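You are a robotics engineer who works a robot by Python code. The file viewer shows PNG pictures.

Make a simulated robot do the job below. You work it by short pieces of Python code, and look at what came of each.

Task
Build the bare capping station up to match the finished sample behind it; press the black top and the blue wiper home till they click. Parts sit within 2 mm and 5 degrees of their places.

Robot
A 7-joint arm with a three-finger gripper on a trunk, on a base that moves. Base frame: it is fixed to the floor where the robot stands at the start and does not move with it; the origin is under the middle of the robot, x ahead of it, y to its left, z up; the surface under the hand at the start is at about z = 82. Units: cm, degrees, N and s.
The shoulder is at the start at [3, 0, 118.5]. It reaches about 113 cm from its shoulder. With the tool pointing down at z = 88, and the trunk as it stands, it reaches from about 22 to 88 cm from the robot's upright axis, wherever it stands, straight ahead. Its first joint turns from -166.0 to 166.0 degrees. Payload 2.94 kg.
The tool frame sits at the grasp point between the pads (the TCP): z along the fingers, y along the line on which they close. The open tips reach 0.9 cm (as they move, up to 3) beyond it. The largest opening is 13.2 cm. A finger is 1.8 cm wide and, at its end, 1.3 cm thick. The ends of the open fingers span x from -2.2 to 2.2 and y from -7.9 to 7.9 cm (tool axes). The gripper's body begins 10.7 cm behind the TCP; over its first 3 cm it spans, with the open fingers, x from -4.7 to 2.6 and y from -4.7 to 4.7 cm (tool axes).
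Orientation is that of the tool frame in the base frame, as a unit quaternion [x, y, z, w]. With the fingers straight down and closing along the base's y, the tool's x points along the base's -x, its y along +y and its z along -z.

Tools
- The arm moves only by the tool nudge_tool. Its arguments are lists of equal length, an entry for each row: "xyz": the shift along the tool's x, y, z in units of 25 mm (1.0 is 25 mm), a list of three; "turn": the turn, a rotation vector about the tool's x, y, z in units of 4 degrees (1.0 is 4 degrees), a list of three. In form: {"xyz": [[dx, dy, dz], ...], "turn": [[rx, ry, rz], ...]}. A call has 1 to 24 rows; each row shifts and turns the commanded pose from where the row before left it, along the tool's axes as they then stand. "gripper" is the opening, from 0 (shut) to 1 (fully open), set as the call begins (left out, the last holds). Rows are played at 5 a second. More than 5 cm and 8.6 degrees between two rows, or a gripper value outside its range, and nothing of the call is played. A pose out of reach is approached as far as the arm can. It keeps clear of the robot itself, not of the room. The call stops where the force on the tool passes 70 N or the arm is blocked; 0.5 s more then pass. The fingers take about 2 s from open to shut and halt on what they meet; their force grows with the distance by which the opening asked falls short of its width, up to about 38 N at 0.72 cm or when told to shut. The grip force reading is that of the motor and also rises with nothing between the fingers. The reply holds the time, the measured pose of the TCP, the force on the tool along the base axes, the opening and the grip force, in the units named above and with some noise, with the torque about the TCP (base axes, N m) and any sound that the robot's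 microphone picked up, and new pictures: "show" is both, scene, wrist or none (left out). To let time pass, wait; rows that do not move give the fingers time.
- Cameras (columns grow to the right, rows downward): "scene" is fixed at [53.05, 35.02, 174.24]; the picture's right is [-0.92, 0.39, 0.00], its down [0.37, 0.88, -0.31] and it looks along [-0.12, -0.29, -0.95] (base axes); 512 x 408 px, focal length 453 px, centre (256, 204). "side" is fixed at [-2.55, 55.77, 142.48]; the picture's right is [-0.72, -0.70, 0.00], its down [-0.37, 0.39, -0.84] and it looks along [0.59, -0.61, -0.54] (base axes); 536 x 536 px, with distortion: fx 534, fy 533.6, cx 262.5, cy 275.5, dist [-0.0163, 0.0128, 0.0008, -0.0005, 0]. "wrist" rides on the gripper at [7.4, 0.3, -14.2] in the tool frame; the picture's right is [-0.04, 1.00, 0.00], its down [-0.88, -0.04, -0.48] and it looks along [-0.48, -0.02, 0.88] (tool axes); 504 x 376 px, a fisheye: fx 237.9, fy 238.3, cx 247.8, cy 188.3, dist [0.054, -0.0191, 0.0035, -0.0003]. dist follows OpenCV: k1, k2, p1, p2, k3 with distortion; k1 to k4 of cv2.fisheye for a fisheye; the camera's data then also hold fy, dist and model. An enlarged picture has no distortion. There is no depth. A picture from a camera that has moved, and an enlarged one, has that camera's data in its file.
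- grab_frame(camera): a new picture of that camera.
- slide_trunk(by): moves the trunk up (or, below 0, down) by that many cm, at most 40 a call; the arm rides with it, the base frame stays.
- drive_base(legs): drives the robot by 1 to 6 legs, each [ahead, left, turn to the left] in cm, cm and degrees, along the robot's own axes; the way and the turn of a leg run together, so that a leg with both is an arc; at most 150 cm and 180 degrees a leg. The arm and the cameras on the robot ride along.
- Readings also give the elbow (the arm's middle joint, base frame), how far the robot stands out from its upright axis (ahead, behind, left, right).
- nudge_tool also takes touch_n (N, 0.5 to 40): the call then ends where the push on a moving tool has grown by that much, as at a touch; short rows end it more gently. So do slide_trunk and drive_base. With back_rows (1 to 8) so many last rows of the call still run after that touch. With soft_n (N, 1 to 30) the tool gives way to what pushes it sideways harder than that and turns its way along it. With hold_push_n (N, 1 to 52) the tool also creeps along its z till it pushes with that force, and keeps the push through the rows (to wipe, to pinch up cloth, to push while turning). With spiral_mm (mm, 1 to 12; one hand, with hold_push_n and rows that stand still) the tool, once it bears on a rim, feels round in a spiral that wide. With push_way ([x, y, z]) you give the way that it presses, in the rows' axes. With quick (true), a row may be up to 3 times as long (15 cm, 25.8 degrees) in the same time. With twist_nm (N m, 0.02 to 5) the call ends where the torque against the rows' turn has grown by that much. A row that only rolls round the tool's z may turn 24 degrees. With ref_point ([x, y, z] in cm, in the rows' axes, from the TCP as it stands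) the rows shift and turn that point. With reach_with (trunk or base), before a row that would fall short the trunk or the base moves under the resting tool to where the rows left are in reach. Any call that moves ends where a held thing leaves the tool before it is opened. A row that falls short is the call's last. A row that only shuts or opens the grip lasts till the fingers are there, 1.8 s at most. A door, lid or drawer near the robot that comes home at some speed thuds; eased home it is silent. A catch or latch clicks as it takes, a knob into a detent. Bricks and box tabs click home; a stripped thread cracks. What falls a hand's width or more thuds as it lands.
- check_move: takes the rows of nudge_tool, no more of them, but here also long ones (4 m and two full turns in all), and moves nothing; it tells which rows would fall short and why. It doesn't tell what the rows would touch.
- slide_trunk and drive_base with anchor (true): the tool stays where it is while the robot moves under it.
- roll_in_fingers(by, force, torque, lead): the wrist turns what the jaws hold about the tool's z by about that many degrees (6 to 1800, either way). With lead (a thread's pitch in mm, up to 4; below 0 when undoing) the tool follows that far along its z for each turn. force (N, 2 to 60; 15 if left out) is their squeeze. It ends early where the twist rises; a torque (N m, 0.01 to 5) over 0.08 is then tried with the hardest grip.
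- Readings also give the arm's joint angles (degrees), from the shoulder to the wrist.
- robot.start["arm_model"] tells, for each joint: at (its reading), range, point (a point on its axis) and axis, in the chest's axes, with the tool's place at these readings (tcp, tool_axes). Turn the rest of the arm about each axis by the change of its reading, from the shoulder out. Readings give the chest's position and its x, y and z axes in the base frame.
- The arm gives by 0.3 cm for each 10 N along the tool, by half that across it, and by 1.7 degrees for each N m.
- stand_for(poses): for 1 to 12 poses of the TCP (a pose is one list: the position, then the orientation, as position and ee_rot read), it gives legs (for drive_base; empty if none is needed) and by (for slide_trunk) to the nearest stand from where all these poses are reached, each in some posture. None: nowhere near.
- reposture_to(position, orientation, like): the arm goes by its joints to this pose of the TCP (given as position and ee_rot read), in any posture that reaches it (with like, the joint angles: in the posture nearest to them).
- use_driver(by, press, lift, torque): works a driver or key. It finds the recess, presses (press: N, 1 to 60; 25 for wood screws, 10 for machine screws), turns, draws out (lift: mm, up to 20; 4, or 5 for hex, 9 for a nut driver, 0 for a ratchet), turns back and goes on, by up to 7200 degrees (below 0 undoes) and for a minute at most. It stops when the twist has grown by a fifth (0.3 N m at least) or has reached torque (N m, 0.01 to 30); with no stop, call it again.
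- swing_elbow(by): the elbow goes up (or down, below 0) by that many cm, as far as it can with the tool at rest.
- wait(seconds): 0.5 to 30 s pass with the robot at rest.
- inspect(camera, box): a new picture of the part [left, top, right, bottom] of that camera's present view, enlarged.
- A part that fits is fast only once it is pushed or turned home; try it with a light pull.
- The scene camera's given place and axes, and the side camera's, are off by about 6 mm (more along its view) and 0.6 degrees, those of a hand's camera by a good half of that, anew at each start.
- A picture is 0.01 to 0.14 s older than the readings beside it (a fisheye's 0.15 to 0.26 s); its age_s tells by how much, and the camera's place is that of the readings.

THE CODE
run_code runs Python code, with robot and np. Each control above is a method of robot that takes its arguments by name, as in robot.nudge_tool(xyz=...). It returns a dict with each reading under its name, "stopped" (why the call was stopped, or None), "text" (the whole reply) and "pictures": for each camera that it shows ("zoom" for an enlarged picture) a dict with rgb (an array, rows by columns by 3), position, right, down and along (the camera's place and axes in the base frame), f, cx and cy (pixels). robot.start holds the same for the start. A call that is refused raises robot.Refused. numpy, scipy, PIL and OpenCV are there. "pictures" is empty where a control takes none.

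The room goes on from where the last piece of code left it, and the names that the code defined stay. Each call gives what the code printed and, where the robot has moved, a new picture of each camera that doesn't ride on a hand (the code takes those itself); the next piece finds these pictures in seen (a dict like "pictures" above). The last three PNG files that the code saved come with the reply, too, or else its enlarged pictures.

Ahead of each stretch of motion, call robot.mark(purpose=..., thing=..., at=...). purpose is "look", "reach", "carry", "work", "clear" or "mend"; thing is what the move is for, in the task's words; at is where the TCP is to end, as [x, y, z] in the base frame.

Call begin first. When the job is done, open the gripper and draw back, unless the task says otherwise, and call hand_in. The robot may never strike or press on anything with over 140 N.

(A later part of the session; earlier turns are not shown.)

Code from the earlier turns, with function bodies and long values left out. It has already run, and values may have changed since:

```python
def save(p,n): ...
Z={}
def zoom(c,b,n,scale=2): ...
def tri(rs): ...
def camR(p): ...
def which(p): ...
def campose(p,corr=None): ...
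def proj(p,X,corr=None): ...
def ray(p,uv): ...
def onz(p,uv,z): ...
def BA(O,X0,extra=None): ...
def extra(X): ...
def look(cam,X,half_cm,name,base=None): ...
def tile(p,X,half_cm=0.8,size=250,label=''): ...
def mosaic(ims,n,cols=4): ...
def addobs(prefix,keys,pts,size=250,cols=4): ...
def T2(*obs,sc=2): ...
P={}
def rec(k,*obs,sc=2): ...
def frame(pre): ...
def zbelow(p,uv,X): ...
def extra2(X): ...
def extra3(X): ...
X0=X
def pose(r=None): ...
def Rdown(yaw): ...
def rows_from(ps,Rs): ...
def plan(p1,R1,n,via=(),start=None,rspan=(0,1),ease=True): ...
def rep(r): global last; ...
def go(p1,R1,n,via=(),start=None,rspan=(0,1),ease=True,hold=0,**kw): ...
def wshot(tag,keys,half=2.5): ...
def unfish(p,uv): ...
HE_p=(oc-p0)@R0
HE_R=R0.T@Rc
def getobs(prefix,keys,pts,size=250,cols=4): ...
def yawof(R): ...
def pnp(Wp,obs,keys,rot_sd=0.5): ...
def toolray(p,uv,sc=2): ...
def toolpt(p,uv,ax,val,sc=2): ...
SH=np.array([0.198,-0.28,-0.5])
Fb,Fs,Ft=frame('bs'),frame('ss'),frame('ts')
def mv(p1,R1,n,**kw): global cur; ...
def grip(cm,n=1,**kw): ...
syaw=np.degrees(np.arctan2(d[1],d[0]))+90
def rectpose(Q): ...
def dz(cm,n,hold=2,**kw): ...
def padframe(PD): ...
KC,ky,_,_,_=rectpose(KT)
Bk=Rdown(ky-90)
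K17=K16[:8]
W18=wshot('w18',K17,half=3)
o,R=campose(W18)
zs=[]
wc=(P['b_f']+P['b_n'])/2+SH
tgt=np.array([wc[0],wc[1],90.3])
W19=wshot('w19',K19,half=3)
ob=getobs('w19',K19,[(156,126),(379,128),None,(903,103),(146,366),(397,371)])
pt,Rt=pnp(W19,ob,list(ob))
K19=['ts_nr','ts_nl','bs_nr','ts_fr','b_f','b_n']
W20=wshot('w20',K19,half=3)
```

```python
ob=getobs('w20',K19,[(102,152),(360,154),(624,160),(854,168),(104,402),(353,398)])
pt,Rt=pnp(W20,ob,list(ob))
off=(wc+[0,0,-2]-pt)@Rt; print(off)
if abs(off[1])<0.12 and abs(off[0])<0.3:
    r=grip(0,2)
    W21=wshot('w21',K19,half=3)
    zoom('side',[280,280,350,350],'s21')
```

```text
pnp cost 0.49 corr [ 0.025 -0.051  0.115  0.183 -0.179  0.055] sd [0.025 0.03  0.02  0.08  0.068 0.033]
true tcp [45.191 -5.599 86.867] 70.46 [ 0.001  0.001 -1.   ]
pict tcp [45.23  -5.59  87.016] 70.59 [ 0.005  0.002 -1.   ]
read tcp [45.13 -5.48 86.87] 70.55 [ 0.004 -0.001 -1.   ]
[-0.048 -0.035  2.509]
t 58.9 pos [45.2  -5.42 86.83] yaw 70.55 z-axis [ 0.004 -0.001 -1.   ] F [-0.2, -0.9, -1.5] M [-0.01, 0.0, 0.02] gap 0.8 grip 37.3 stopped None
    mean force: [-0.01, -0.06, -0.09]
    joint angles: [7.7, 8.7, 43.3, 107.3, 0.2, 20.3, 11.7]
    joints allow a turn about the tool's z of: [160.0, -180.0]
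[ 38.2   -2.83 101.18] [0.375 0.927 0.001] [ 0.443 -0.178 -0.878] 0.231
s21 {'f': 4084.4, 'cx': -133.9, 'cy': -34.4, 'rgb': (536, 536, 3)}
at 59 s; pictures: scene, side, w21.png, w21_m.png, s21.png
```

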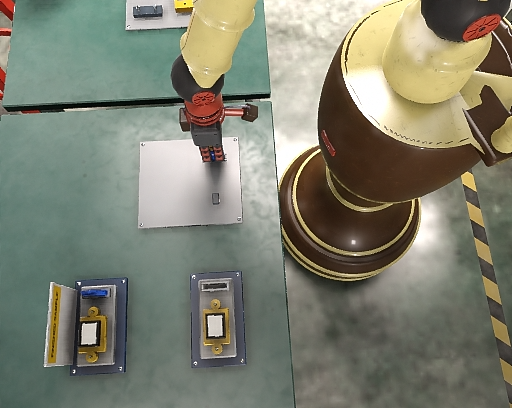

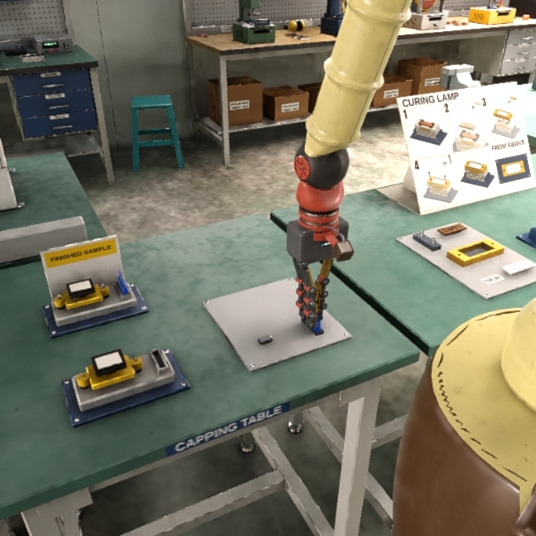

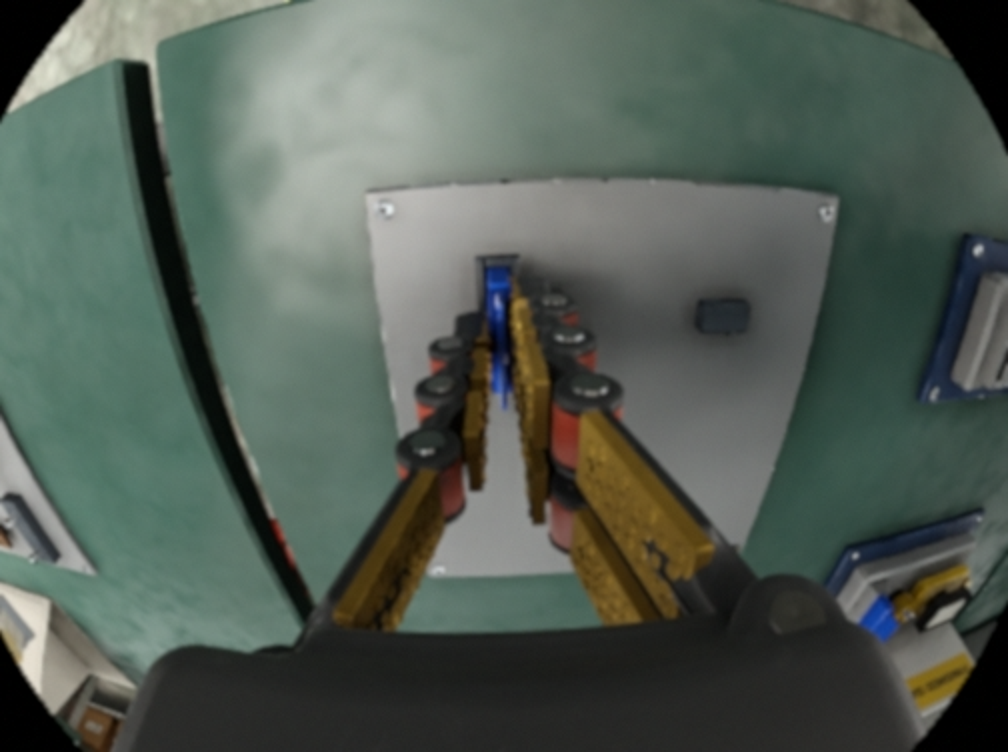

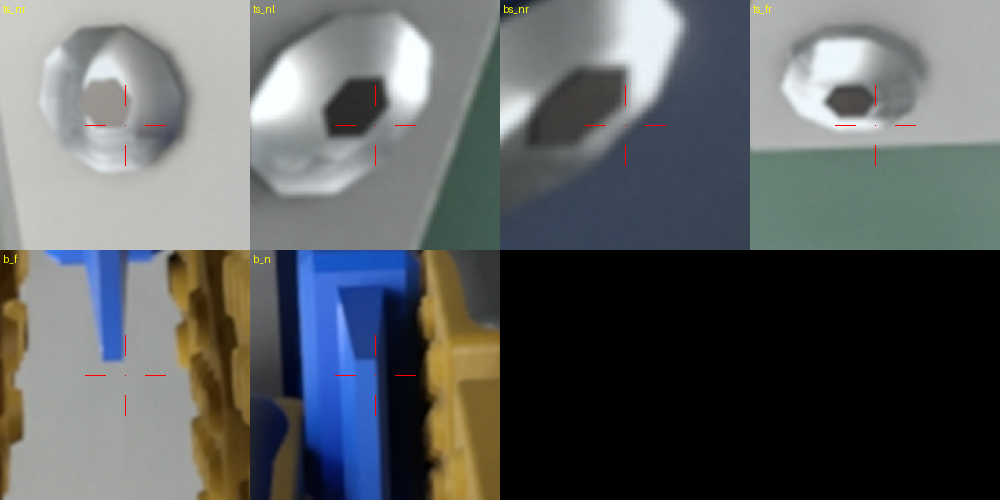

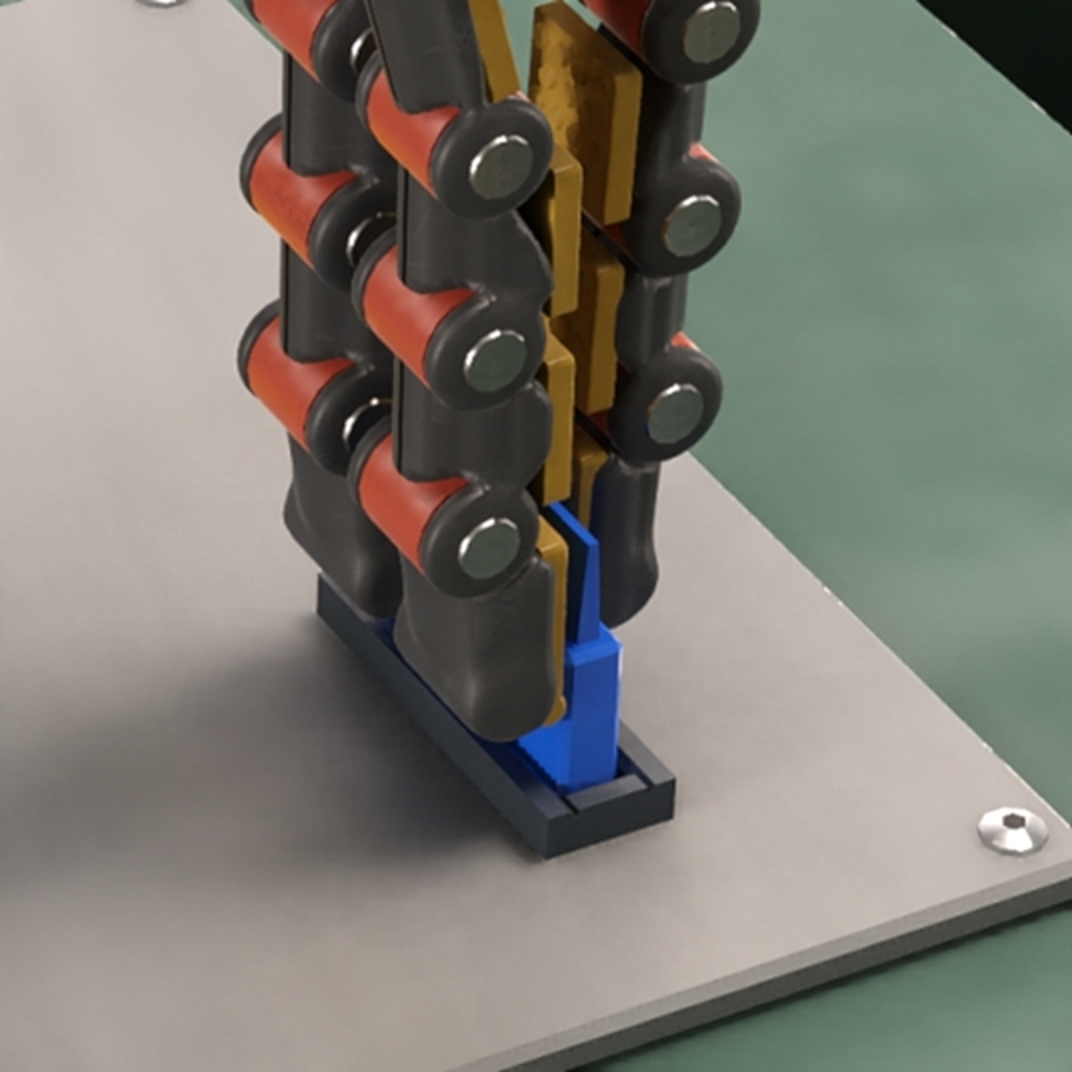

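```python
ob=getobs('w21',K19,[(106,103),(356,107),(578,106),(850,101),(113,361),(365,359)])
pt,Rt=pnp(W21,ob,K19[:4])
o,R=campose(W21); HB={}
for k in['b_f','b_n']:
    d=R@ob[k]; HB[k]=(o+d*(wc[2]-o[2])/d[2]-pt)@Rt
print(HB); hb=(HB['b_f']+HB['b_n'])/2
SL=np.mean([T2(('c_slot',)+a,('s_slot',)+b)[0] for a,b in [((144,219),(617,207)),((837,179),(829,622)),((847,400),(611,690)),((150,442),(404,271))]],0); print(SL,(SL-Fb[0])@Fb[1])
R1=Rdown(syaw-90); tgt=SL+[0,0,0.6+3.8]-R1@hb
cur=(pt.copy(),Rt.copy())
robot.mark(purpose='carry',thing='blue wiper',at=(tgt-[0,0,1.6]).tolist())
via=[pt+[0,0,7],pt+[0,0,7],pt+[0,0,8],tgt+[0,0,5]]
print(plan(tgt,R1,17,via=via,start=cur)[2])
r=mv(tgt,R1,17,via=via,hold=3)
for k in HB: X0[k]=cur[0]+cur[1]@HB[k]
K22=['bs_nr','bs_nl','bs_fl','ss_nr','ss_nl','ts_nl','b_f','b_n']
W22=wshot('w22',K22,half=3)
zoom('side',[125,320,185,380],'s22')
```

```text
pnp cost 0.13 corr [ 0.049 -0.024  0.147 -0.041  0.051  0.022] sd [0.044 0.052 0.026 0.124 0.109 0.05 ]
true tcp [45.226 -5.618 86.883] 70.47 [ 0.003  0.001 -1.   ]
pict tcp [45.148 -5.654 87.017] 70.47 [ 0.002  0.    -1.   ]
read tcp [45.2  -5.42 86.83] 70.55 [ 0.004 -0.001 -1.   ]
{'b_f': array([-2.02 , -0.006,  0.53 ]), 'b_n': array([ 1.992, -0.003,  0.52 ])}
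[55.137 20.762 85.547] [-0.    -5.792 85.547]
[[45.226 -5.618 86.883]
 [45.226 -5.618 87.179]
 [45.226 -5.618 88.059]
 [45.229 -5.61  89.493]
 [45.276 -5.485 91.424]
 [45.74  -4.249 93.281]
 [46.664 -1.786 93.982]
 [47.712  1.01  94.24 ]
 [48.822  3.968 94.306]
 [49.951  6.978 94.241]
 [51.059  9.932 94.062]
 [52.107 12.726 93.774]
 [53.057 15.258 93.377]
 [53.872 17.431 92.866]
 [54.515 19.144 92.236]
 [54.942 20.283 91.489]
 [55.111 20.733 90.765]
 [55.125 20.771 90.472]]
t 63.0 pos [55.14 20.84 90.45] yaw 70.55 z-axis [ 0.002 -0.002 -1.   ] F [0.4, -0.3, -0.2] M [0.02, 0.02, 0.01] gap 0.8 grip 37.9 stopped None
    mean force: [-0.05, 0.17, -0.51]
    joint angles: [-21.8, 20.0, 34.8, 90.2, -0.1, 34.6, 41.4]
    joints allow a turn about the tool's z of: [130.0, -210.0]
aim [55.125 20.771 90.472] 70.45 read-aim [ 0.015  0.069 -0.022]
[ 48.04  23.62 104.68] [0.375 0.927 0.001] [ 0.444 -0.178 -0.878] 0.213
s22 {'f': 4762.3, 'cx': 1226.9, 'cy': -397.5, 'rgb': (536, 536, 3)}
at 63 s; pictures: scene, side, w22.png, w22_m.png, s22.png
```

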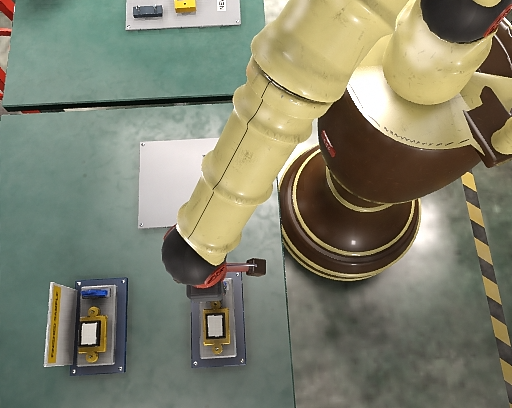

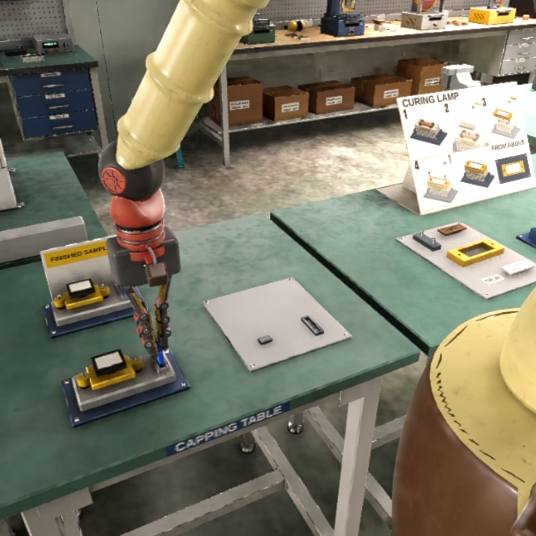

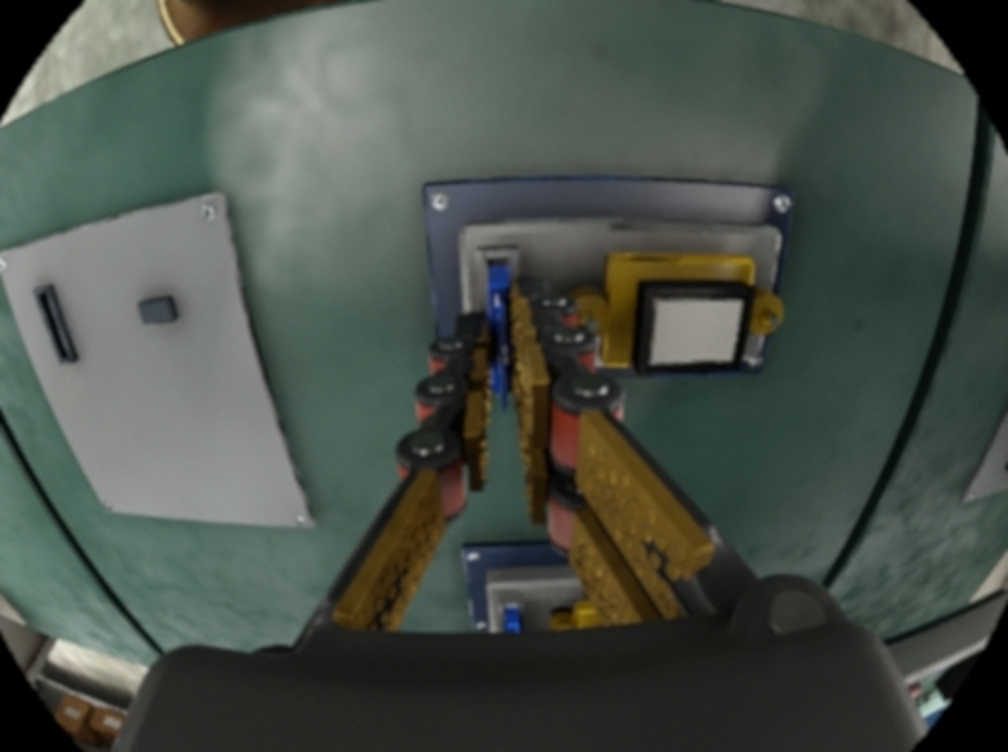

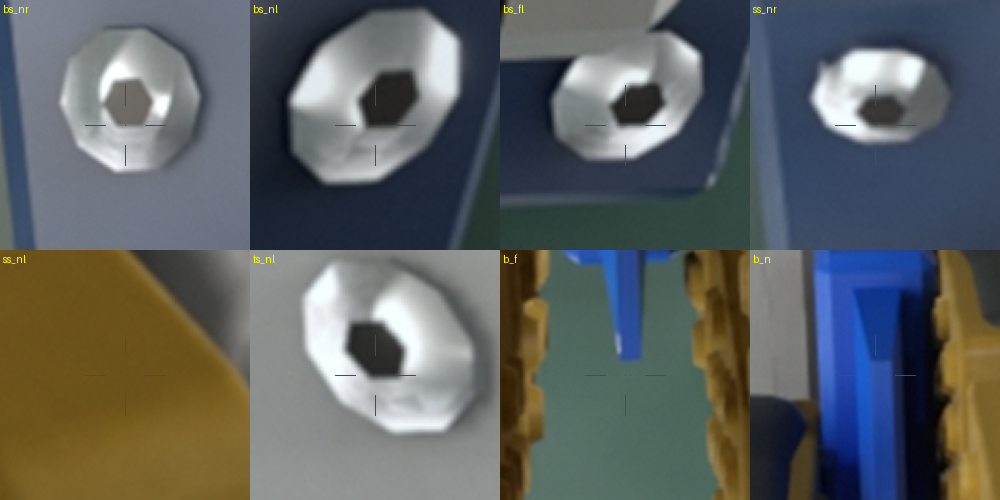

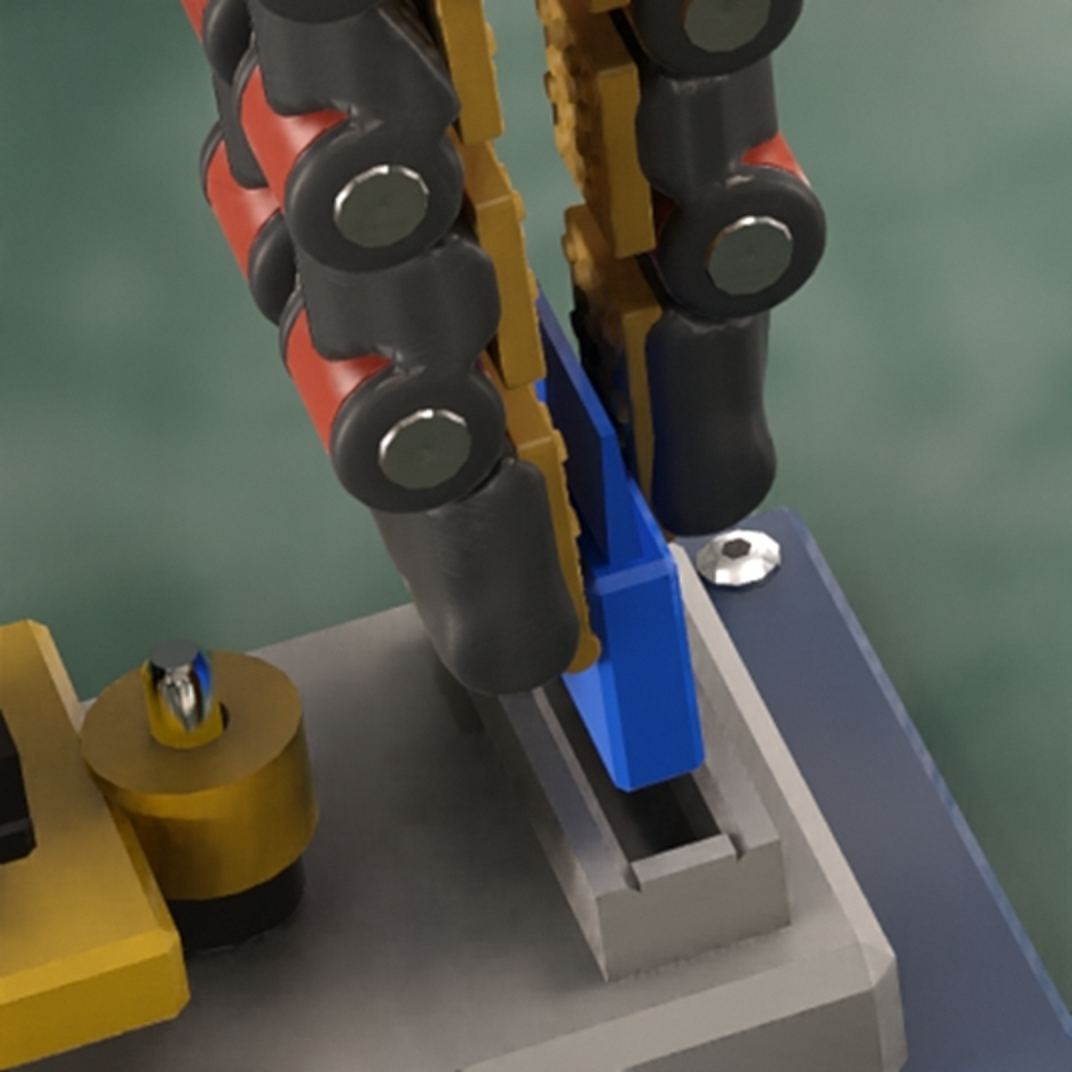

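```python
ob=getobs('w22',K22,[(128,102),(388,99),(637,104),(882,112),None,(375,350),(631,360),(881,360)])
pt,Rt=pnp(W22,ob,['bs_nr','bs_nl','bs_fl','ss_nr','ts_nl'])
o,R=campose(W22); Bs=Rdown(syaw-90)
for k in HB:
    d=HE_R@ob[k]; q=HE_p+d*(HB[k][2]-HE_p[2])/d[2]; print(k,q-HB[k],(pt+Rt@q-SL)@Bs,(pt+Rt@(q+[0,0,3.8])-SL)@Bs)
X,e=tri([(o,R@ob['b_n']),ray(Z['s22'],(608/2,433/2))]); print((X-SL)@Bs,e)
xn=((X-SL)@Bs)[0]+0.2
for uv in [(631,792),(693,773),(603,597),(667,577)]:
    o2,d=ray(Z['s22'],np.array(uv)/2); o2=(o2-SL)@Bs; d=d@Bs; print(o2+d*(xn-o2[0])/d[0])
```

```text
pnp cost 0.43 corr [0.025 0.098 0.198 0.001 0.026 0.038] sd [0.049 0.031 0.014 0.066 0.097 0.038]
true tcp [55.183 20.757 90.398] 70.46 [ 0.003  0.001 -1.   ]
pict tcp [55.004 20.795 90.525] 70.48 [ 0.003  0.    -1.   ]
read tcp [55.14 20.84 90.45] 70.55 [ 0.002 -0.002 -1.   ]
b_f [-0.003 -0.001  0.   ] [-2.07   0.005 -4.326] [-2.08   0.012 -0.526]
b_n [-0.     0.001 -0.   ] [ 1.945  0.01  -4.325] [ 1.935  0.016 -0.525]
[ 1.958  0.022 -4.374] [np.float64(0.013430314981076151), np.float64(0.013430314981079544)]
[ 2.158  0.307 -0.622]
[ 2.158 -0.251 -0.619]
[ 2.158  0.313 -2.825]
[ 2.158 -0.255 -2.831]
at 63 s; pictures: none, as the robot has not moved
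```

```python
cur=(pt.copy(),Rt.copy())
dl=Bs@[0.055,-0.02,0]
tgt=pt+dl+[0,0,-1.58]
r=mv(tgt,Rt,7,via=[pt+dl+[0,0,-0.1]]*2,ease=False,hold=2,touch_n=10)
for k in HB: X0[k]=cur[0]+cur[1]@HB[k]
W23=wshot('w23',K22,half=3)
zoom('side',[125,320,185,380],'s23')
```

```text
t 65.5 pos [55.08 20.85 88.8 ] yaw 70.55 z-axis [ 0.002 -0.    -1.   ] F [-1.8, 3.4, 0.3] M [0.14, 0.0, -0.01] gap 0.8 grip 37.9 stopped None
    mean force: [-0.73, 1.03, 0.16]
    joint angles: [-21.7, 21.2, 35.4, 89.8, 0.2, 33.1, 41.1]
    joints allow a turn about the tool's z of: [130.0, -210.0]
    heard: snap
aim [55.124 20.757 88.818] 70.46 read-aim [-0.044  0.093 -0.018]
[ 48.05  23.63 103.27] [0.374 0.927 0.001] [ 0.444 -0.178 -0.878] 0.223
s23 {'f': 4762.3, 'cx': 1226.9, 'cy': -397.5, 'rgb': (536, 536, 3)}
at 66 s; pictures: scene, side, w23.png, w23_m.png, s23.png
```

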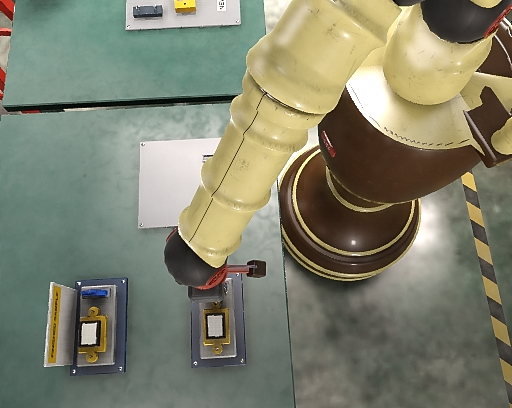

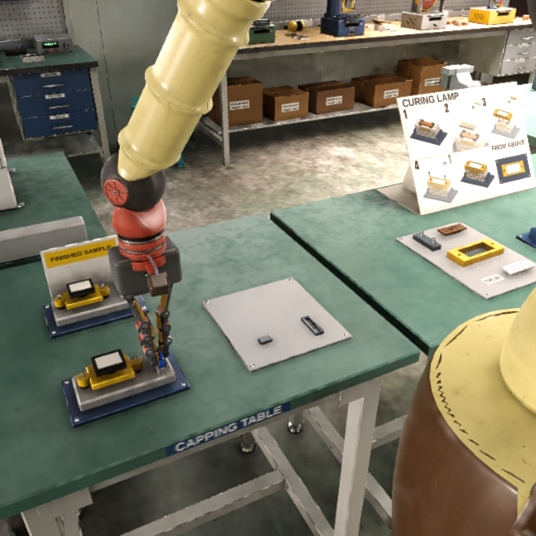

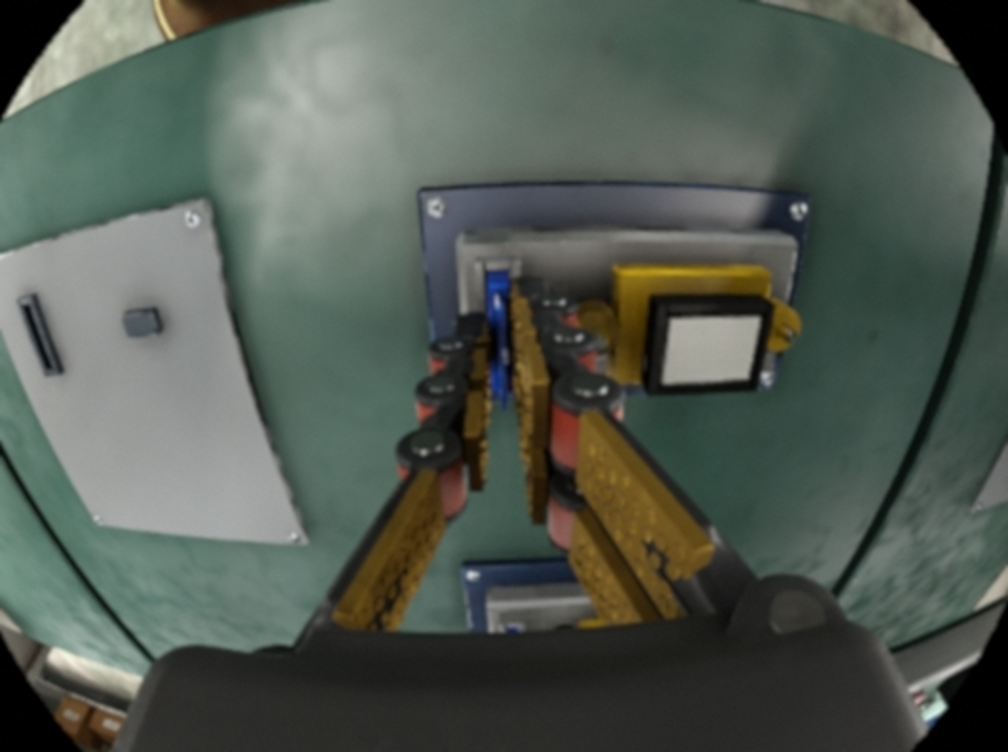

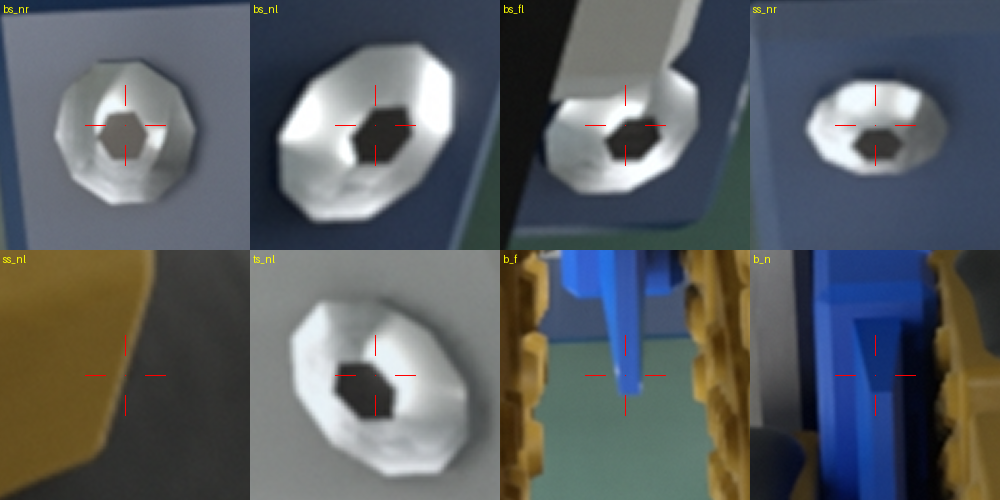

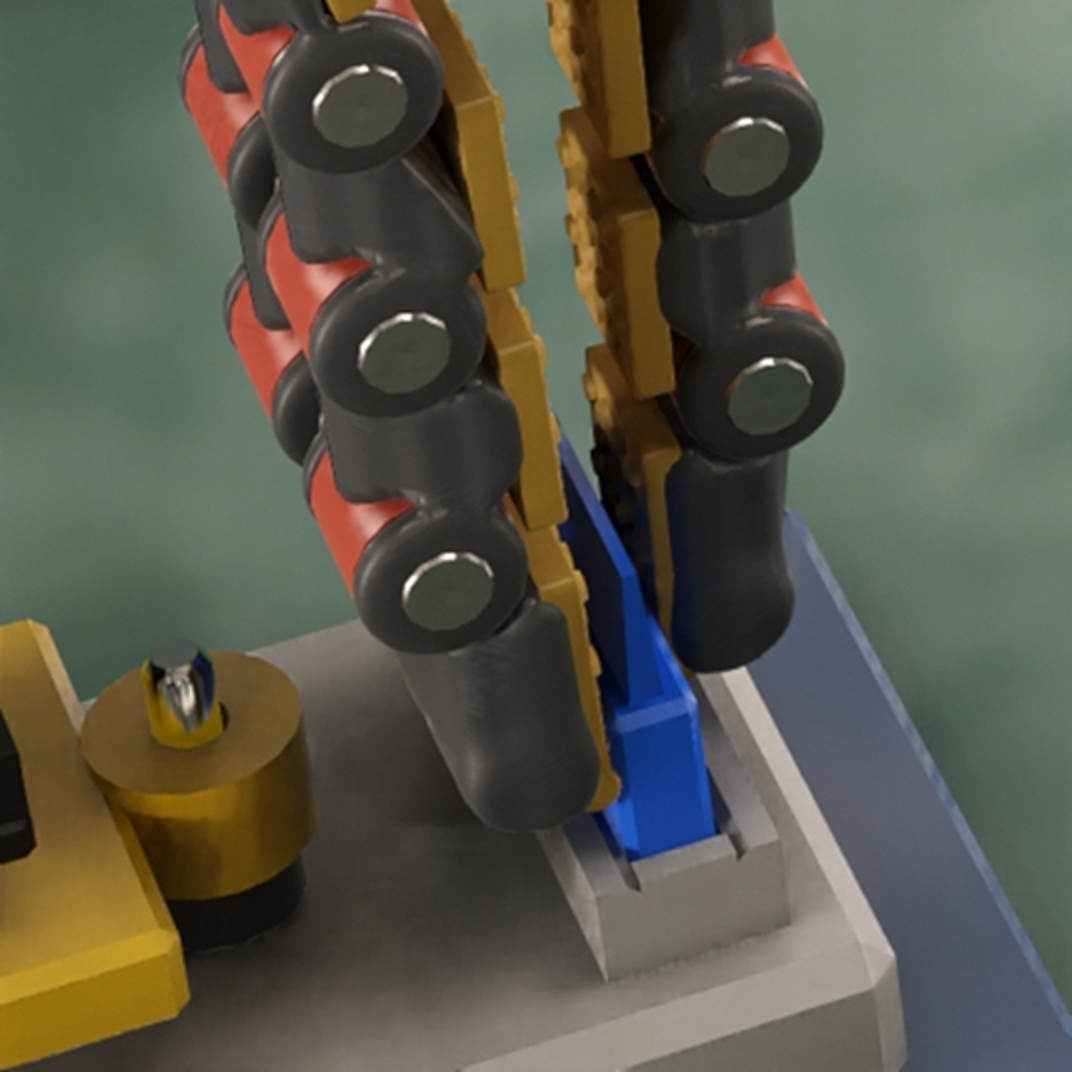

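```python
robot.mark(purpose='work',thing='blue wiper',at=cur[0].tolist())
r=dz(0.45,3)
r=dz(-0.62,3)
zoom('side',[125,320,185,380],'s24')
```

```text
t 66.6 pos [55.08 20.84 88.79] yaw 70.55 z-axis [ 0.002  0.002 -1.   ] F [-6.1, 0.9, 12.0] M [0.07, 0.04, 0.0] gap 0.8 grip 38.1 stopped None
    mean force: [-4.34, 0.89, 10.72]
    joint angles: [-21.7, 21.5, 35.3, 89.5, 0.3, 33.2, 41.0]
    joints allow a turn about the tool's z of: [130.0, -210.0]
t 67.7 pos [55.08 20.84 88.8 ] yaw 70.55 z-axis [ 0.002 -0.    -1.   ] F [-1.9, 0.5, -5.7] M [0.08, -0.01, 0.0] gap 0.8 grip 37.5 stopped None
    mean force: [-1.83, 1.74, -4.81]
    joint angles: [-21.7, 21.1, 35.4, 89.9, 0.2, 33.1, 41.1]
    joints allow a turn about the tool's z of: [130.0, -210.0]
s24 {'f': 4762.3, 'cx': 1226.9, 'cy': -397.5, 'rgb': (536, 536, 3)}
at 68 s; pictures: scene, side, s24.png
```

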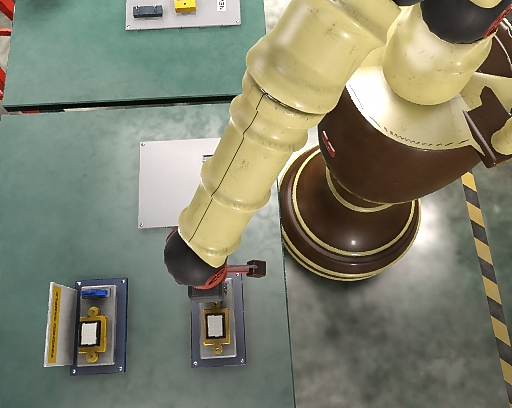

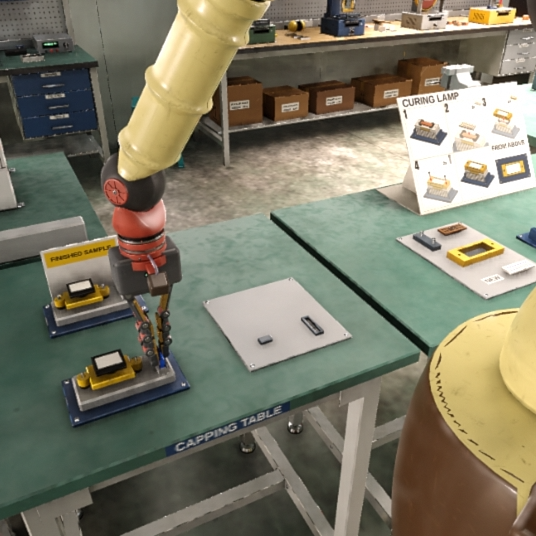

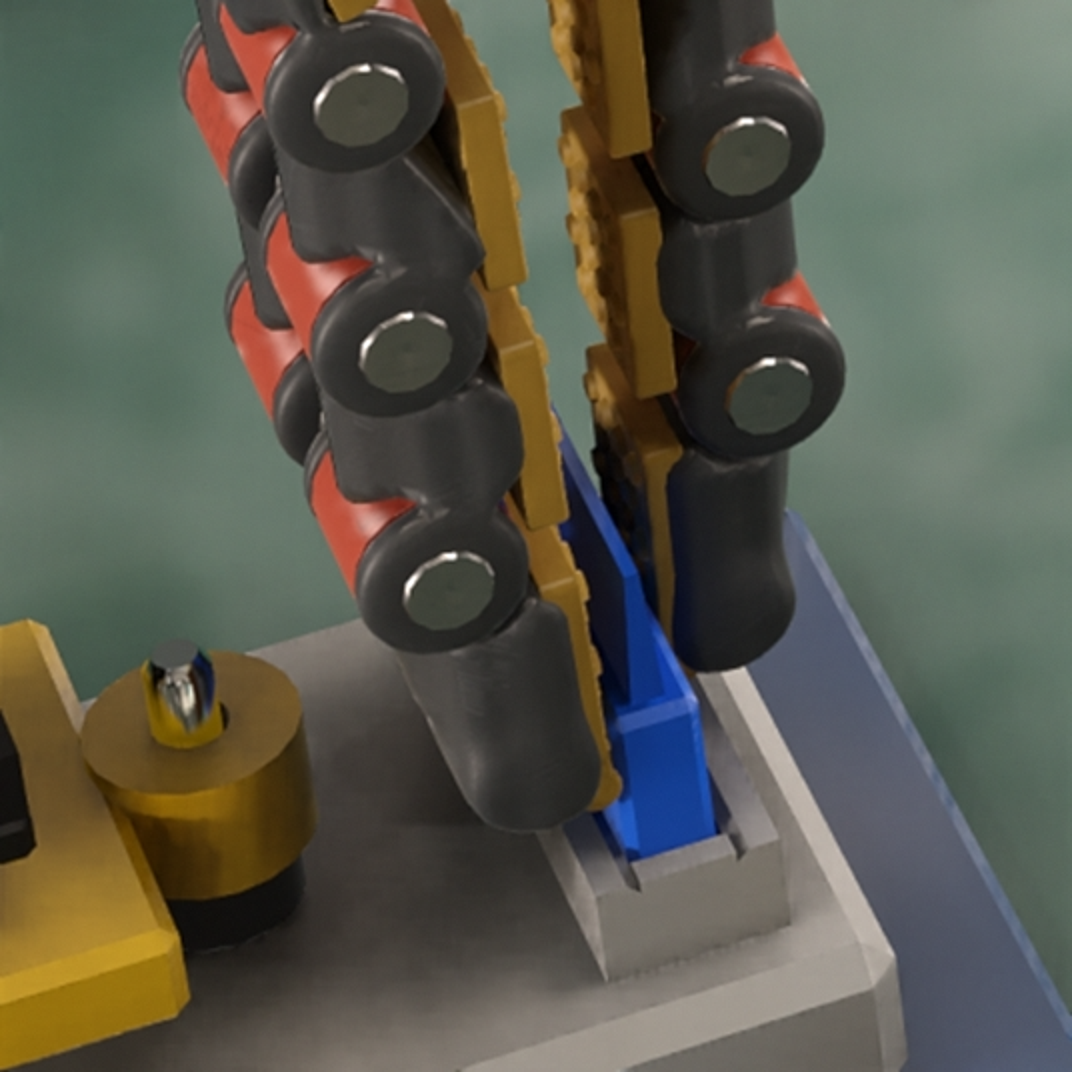

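```python
tgt=np.array([51.,9.,106.])
robot.mark(purpose='clear',thing='blue wiper',at=tgt.tolist())
r=rep(robot.nudge_tool(xyz=[[0,0,0.15/2.5],[0,0,0],[0,0,0]],turn=[[0,0,0]]*3,gripper=1.75/13.2))
assert r['finger_gap']>1.5
r=mv(tgt,cur[1],13,via=[cur[0]+[0,0,10],cur[0]+[0,0,14]])
zoom('side',[72,325,182,415],'s_end'); zoom('scene',[185,278,250,360],'c_end')
```

```text
t 68.7 pos [55.06 20.85 88.97] yaw 70.55 z-axis [-0.    -0.002 -1.   ] F [-0.1, 0.7, 0.4] M [0.0, -0.01, 0.02] gap 1.8 grip 0.2 stopped None
    mean force: [-0.47, 0.43, -0.52]
    joint angles: [-21.7, 21.3, 35.3, 89.7, 0.1, 33.3, 41.1]
    joints allow a turn about the tool's z of: [130.0, -210.0]
t 71.6 pos [ 50.99   9.06 106.04] yaw 70.55 z-axis [ 0.002 -0.    -1.   ] F [-0.6, -0.4, -0.5] M [0.04, 0.0, -0.03] gap 1.8 grip 0.1 stopped None
    joint angles: [-10.6, 0.4, 29.9, 102.3, 0.2, 47.1, 29.9]
    joints allow a turn about the tool's z of: [140.0, -200.0]
aim [ 51.   9. 106.] 70.46 read-aim [-0.01  0.06  0.04]
s_end {'f': 2594.7, 'cx': 927.3, 'cy': -192.2, 'rgb': (536, 536, 3)}
c_end {'f': 2251.7, 'cx': 447.6, 'cy': -368.2, 'rgb': (408, 512, 3)}
at 72 s; pictures: scene, side, s_end.png, c_end.png
```

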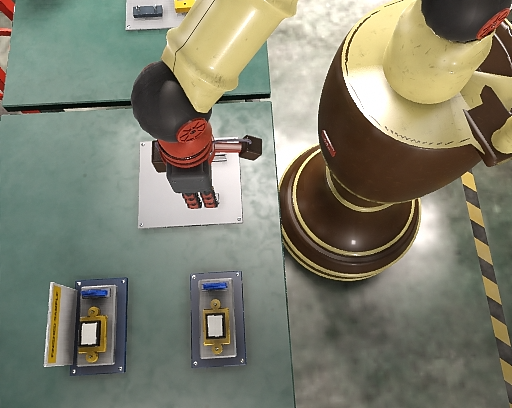

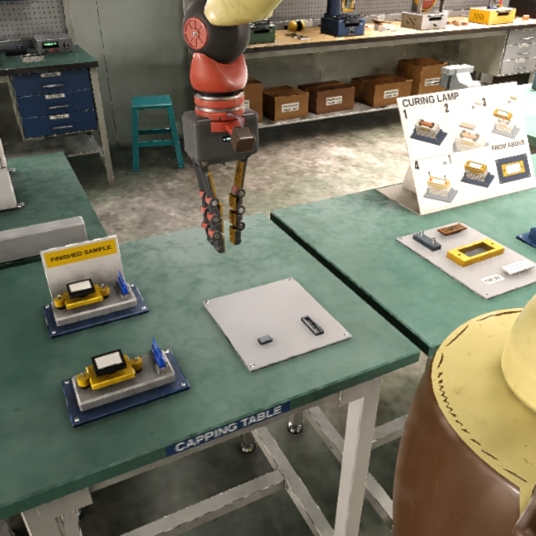

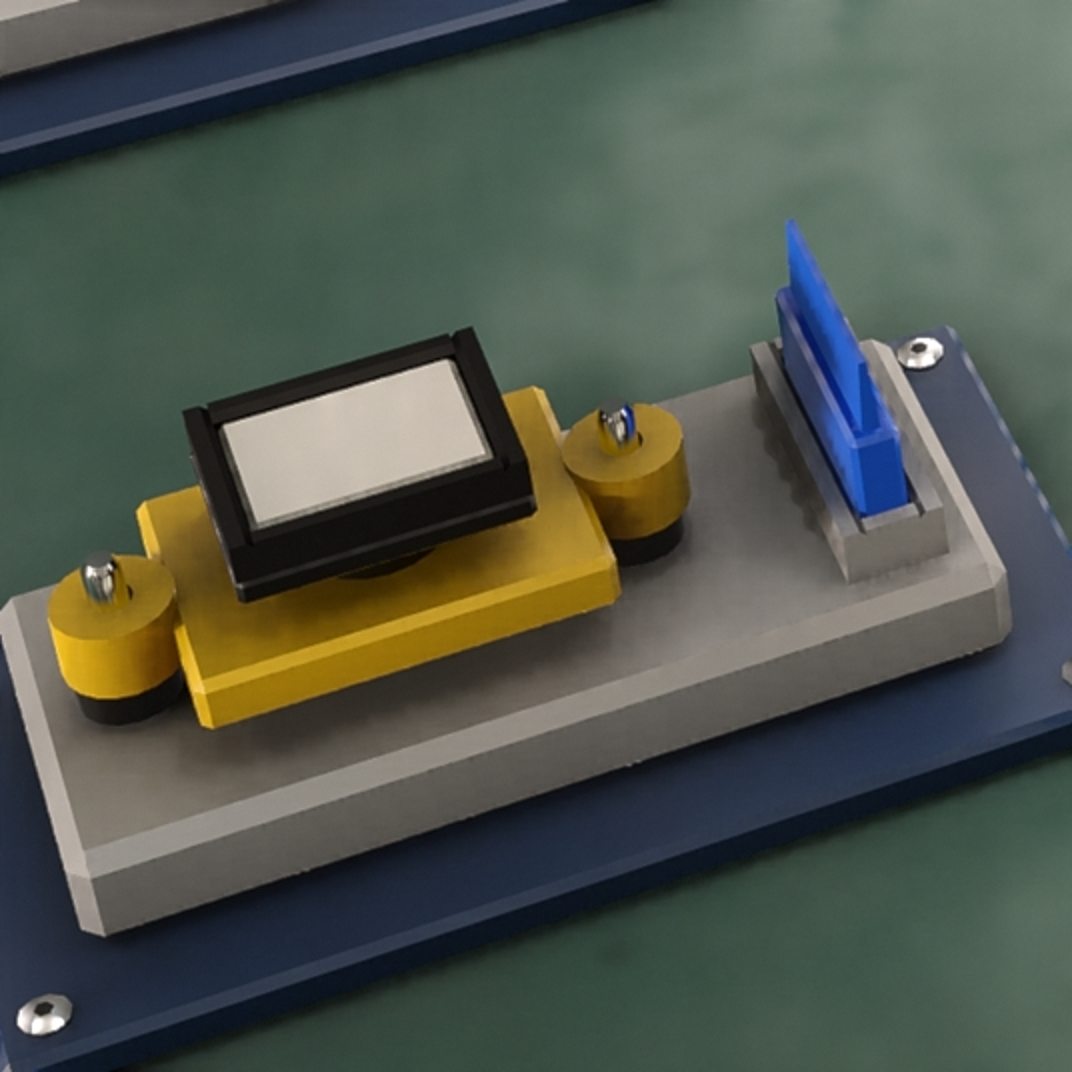

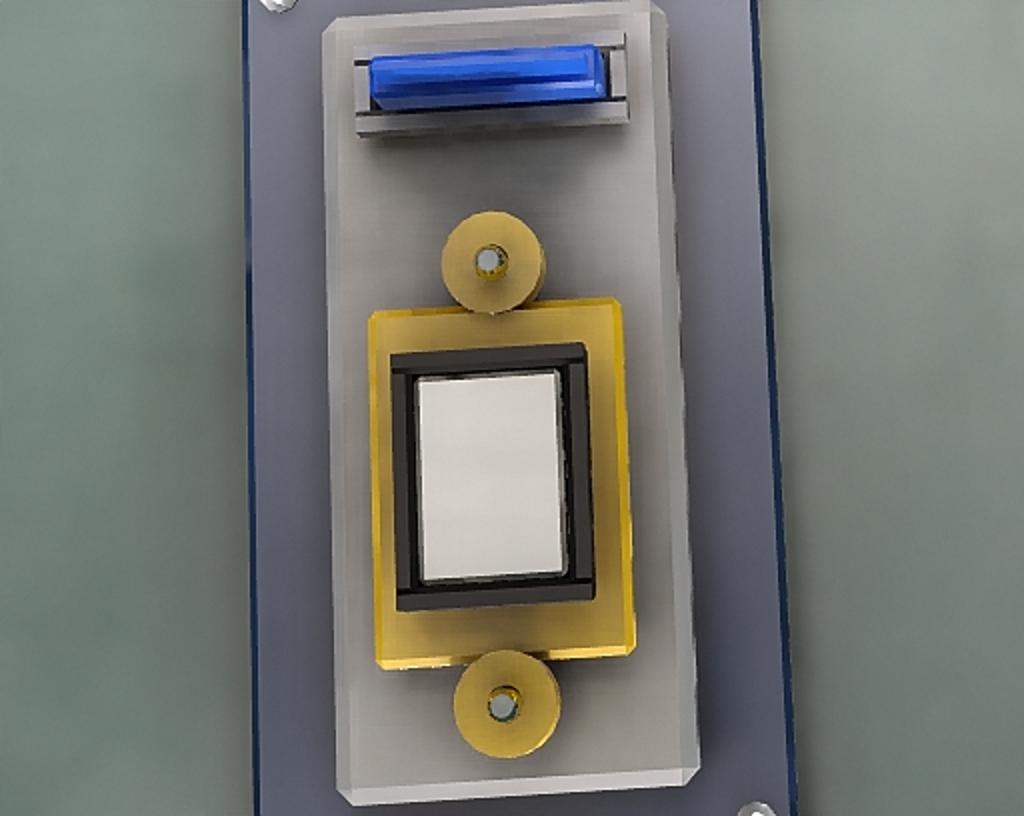

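```python
pairs={'eye1':(((492,262),(622,443)),('s_samp_top',884,461),('c_samp_top',520,94)),
'eye2':(((505,704),(111,596)),('s_samp_top',158,639),('c_samp_top',489,704)),
'top_fr':(((391,354),(472,326)),('s_samp_top',672,297),('c_samp_top',338,223)),
'top_fl':(((397,611),(182,411)),('s_samp_top',260,395),('c_samp_top',317,577)),
'top_nl':(((593,599),(229,550)),('s_samp_top',314,551),('c_samp_top',587,562)),
'pad_fr':(((419,381),(445,359)),('s_samp_top',636,338),('c_samp_top',375,260)),
'pad_nl':(((562,571),(257,523)),('s_samp_top',358,526),('c_samp_top',552,521)),
'pad_fl':(((424,579),(222,426)),('s_samp_top',319,412),('c_samp_top',361,533)),
'wiper_f':(((373,66),(791,221)),('s_samp_wip',379,58),('c_samp_wip',114,341)),
'wiper_n':(((587,54),(863,363)),('s_samp_wip',503,301),('c_samp_wip',604,312))}
for k,((a,b),s1,s2) in pairs.items():
    X,e=T2(('c_end',)+a,('s_end',)+b); Y,e2=T2(s1,s2)
    print(k,'off (mm)',np.round(10*((X-Fb[0])@Fb[1]-(Y-Fs[0])@Fs[1]),1),e)
r=grip(13.2,1)
```

```text
eye1 off (mm) [-0.  -0.3 -0. ] [0. 0.]
eye2 off (mm) [-0.  -0.3  0.2] [0. 0.]
top_fr off (mm) [ 0.1 -0.4  0.1] [0. 0.]
top_fl off (mm) [ 0.  -0.3  0.1] [0. 0.]
top_nl off (mm) [ 0.  -0.4 -0.2] [0.01 0.01]
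pad_fr off (mm) [-0.1 -0.1  0.5] [0.03 0.03]
pad_nl off (mm) [ 0.2 -0.2  0.2] [0. 0.]
pad_fl off (mm) [ 0.3 -0.1 -0.3] [0.01 0.01]
wiper_f off (mm) [-0.2 -0.1  0.1] [0. 0.]
wiper_n off (mm) [-0.5  0.   0.5] [0. 0.]
t 73.5 pos [ 50.86   9.17 106.06] yaw 70.42 z-axis [ 0.003 -0.005 -1.   ] F [0.5, -0.5, -0.9] M [-0.01, 0.0, 0.0] gap 13.18 grip 0.0 stopped None
    mean force: [0.08, 0.03, -0.03]
    joint angles: [-10.9, 0.4, 29.9, 102.3, -0.3, 47.1, 30.5]
    joints allow a turn about the tool's z of: [140.0, -200.0]
at 74 s; pictures: scene, side
```

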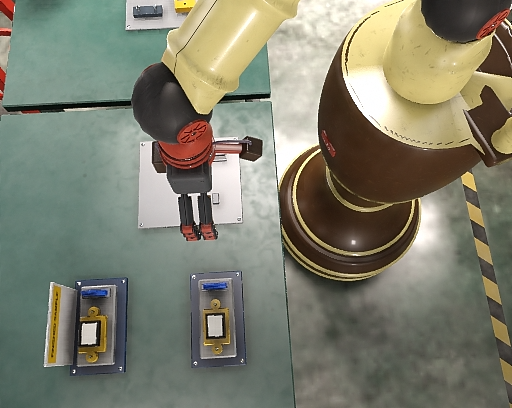

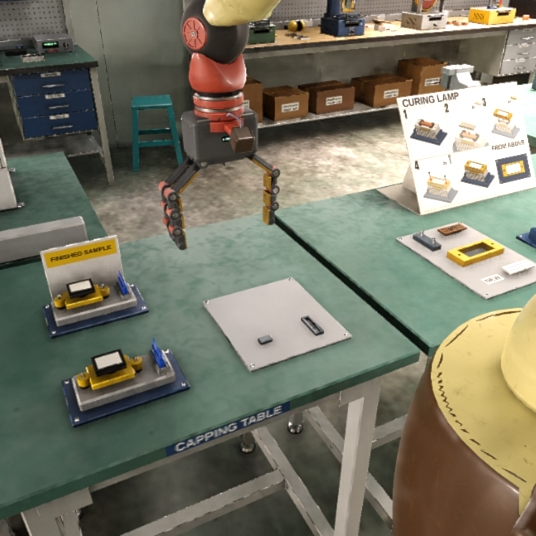

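Request:
hand_in()

```text
Handed in.
```

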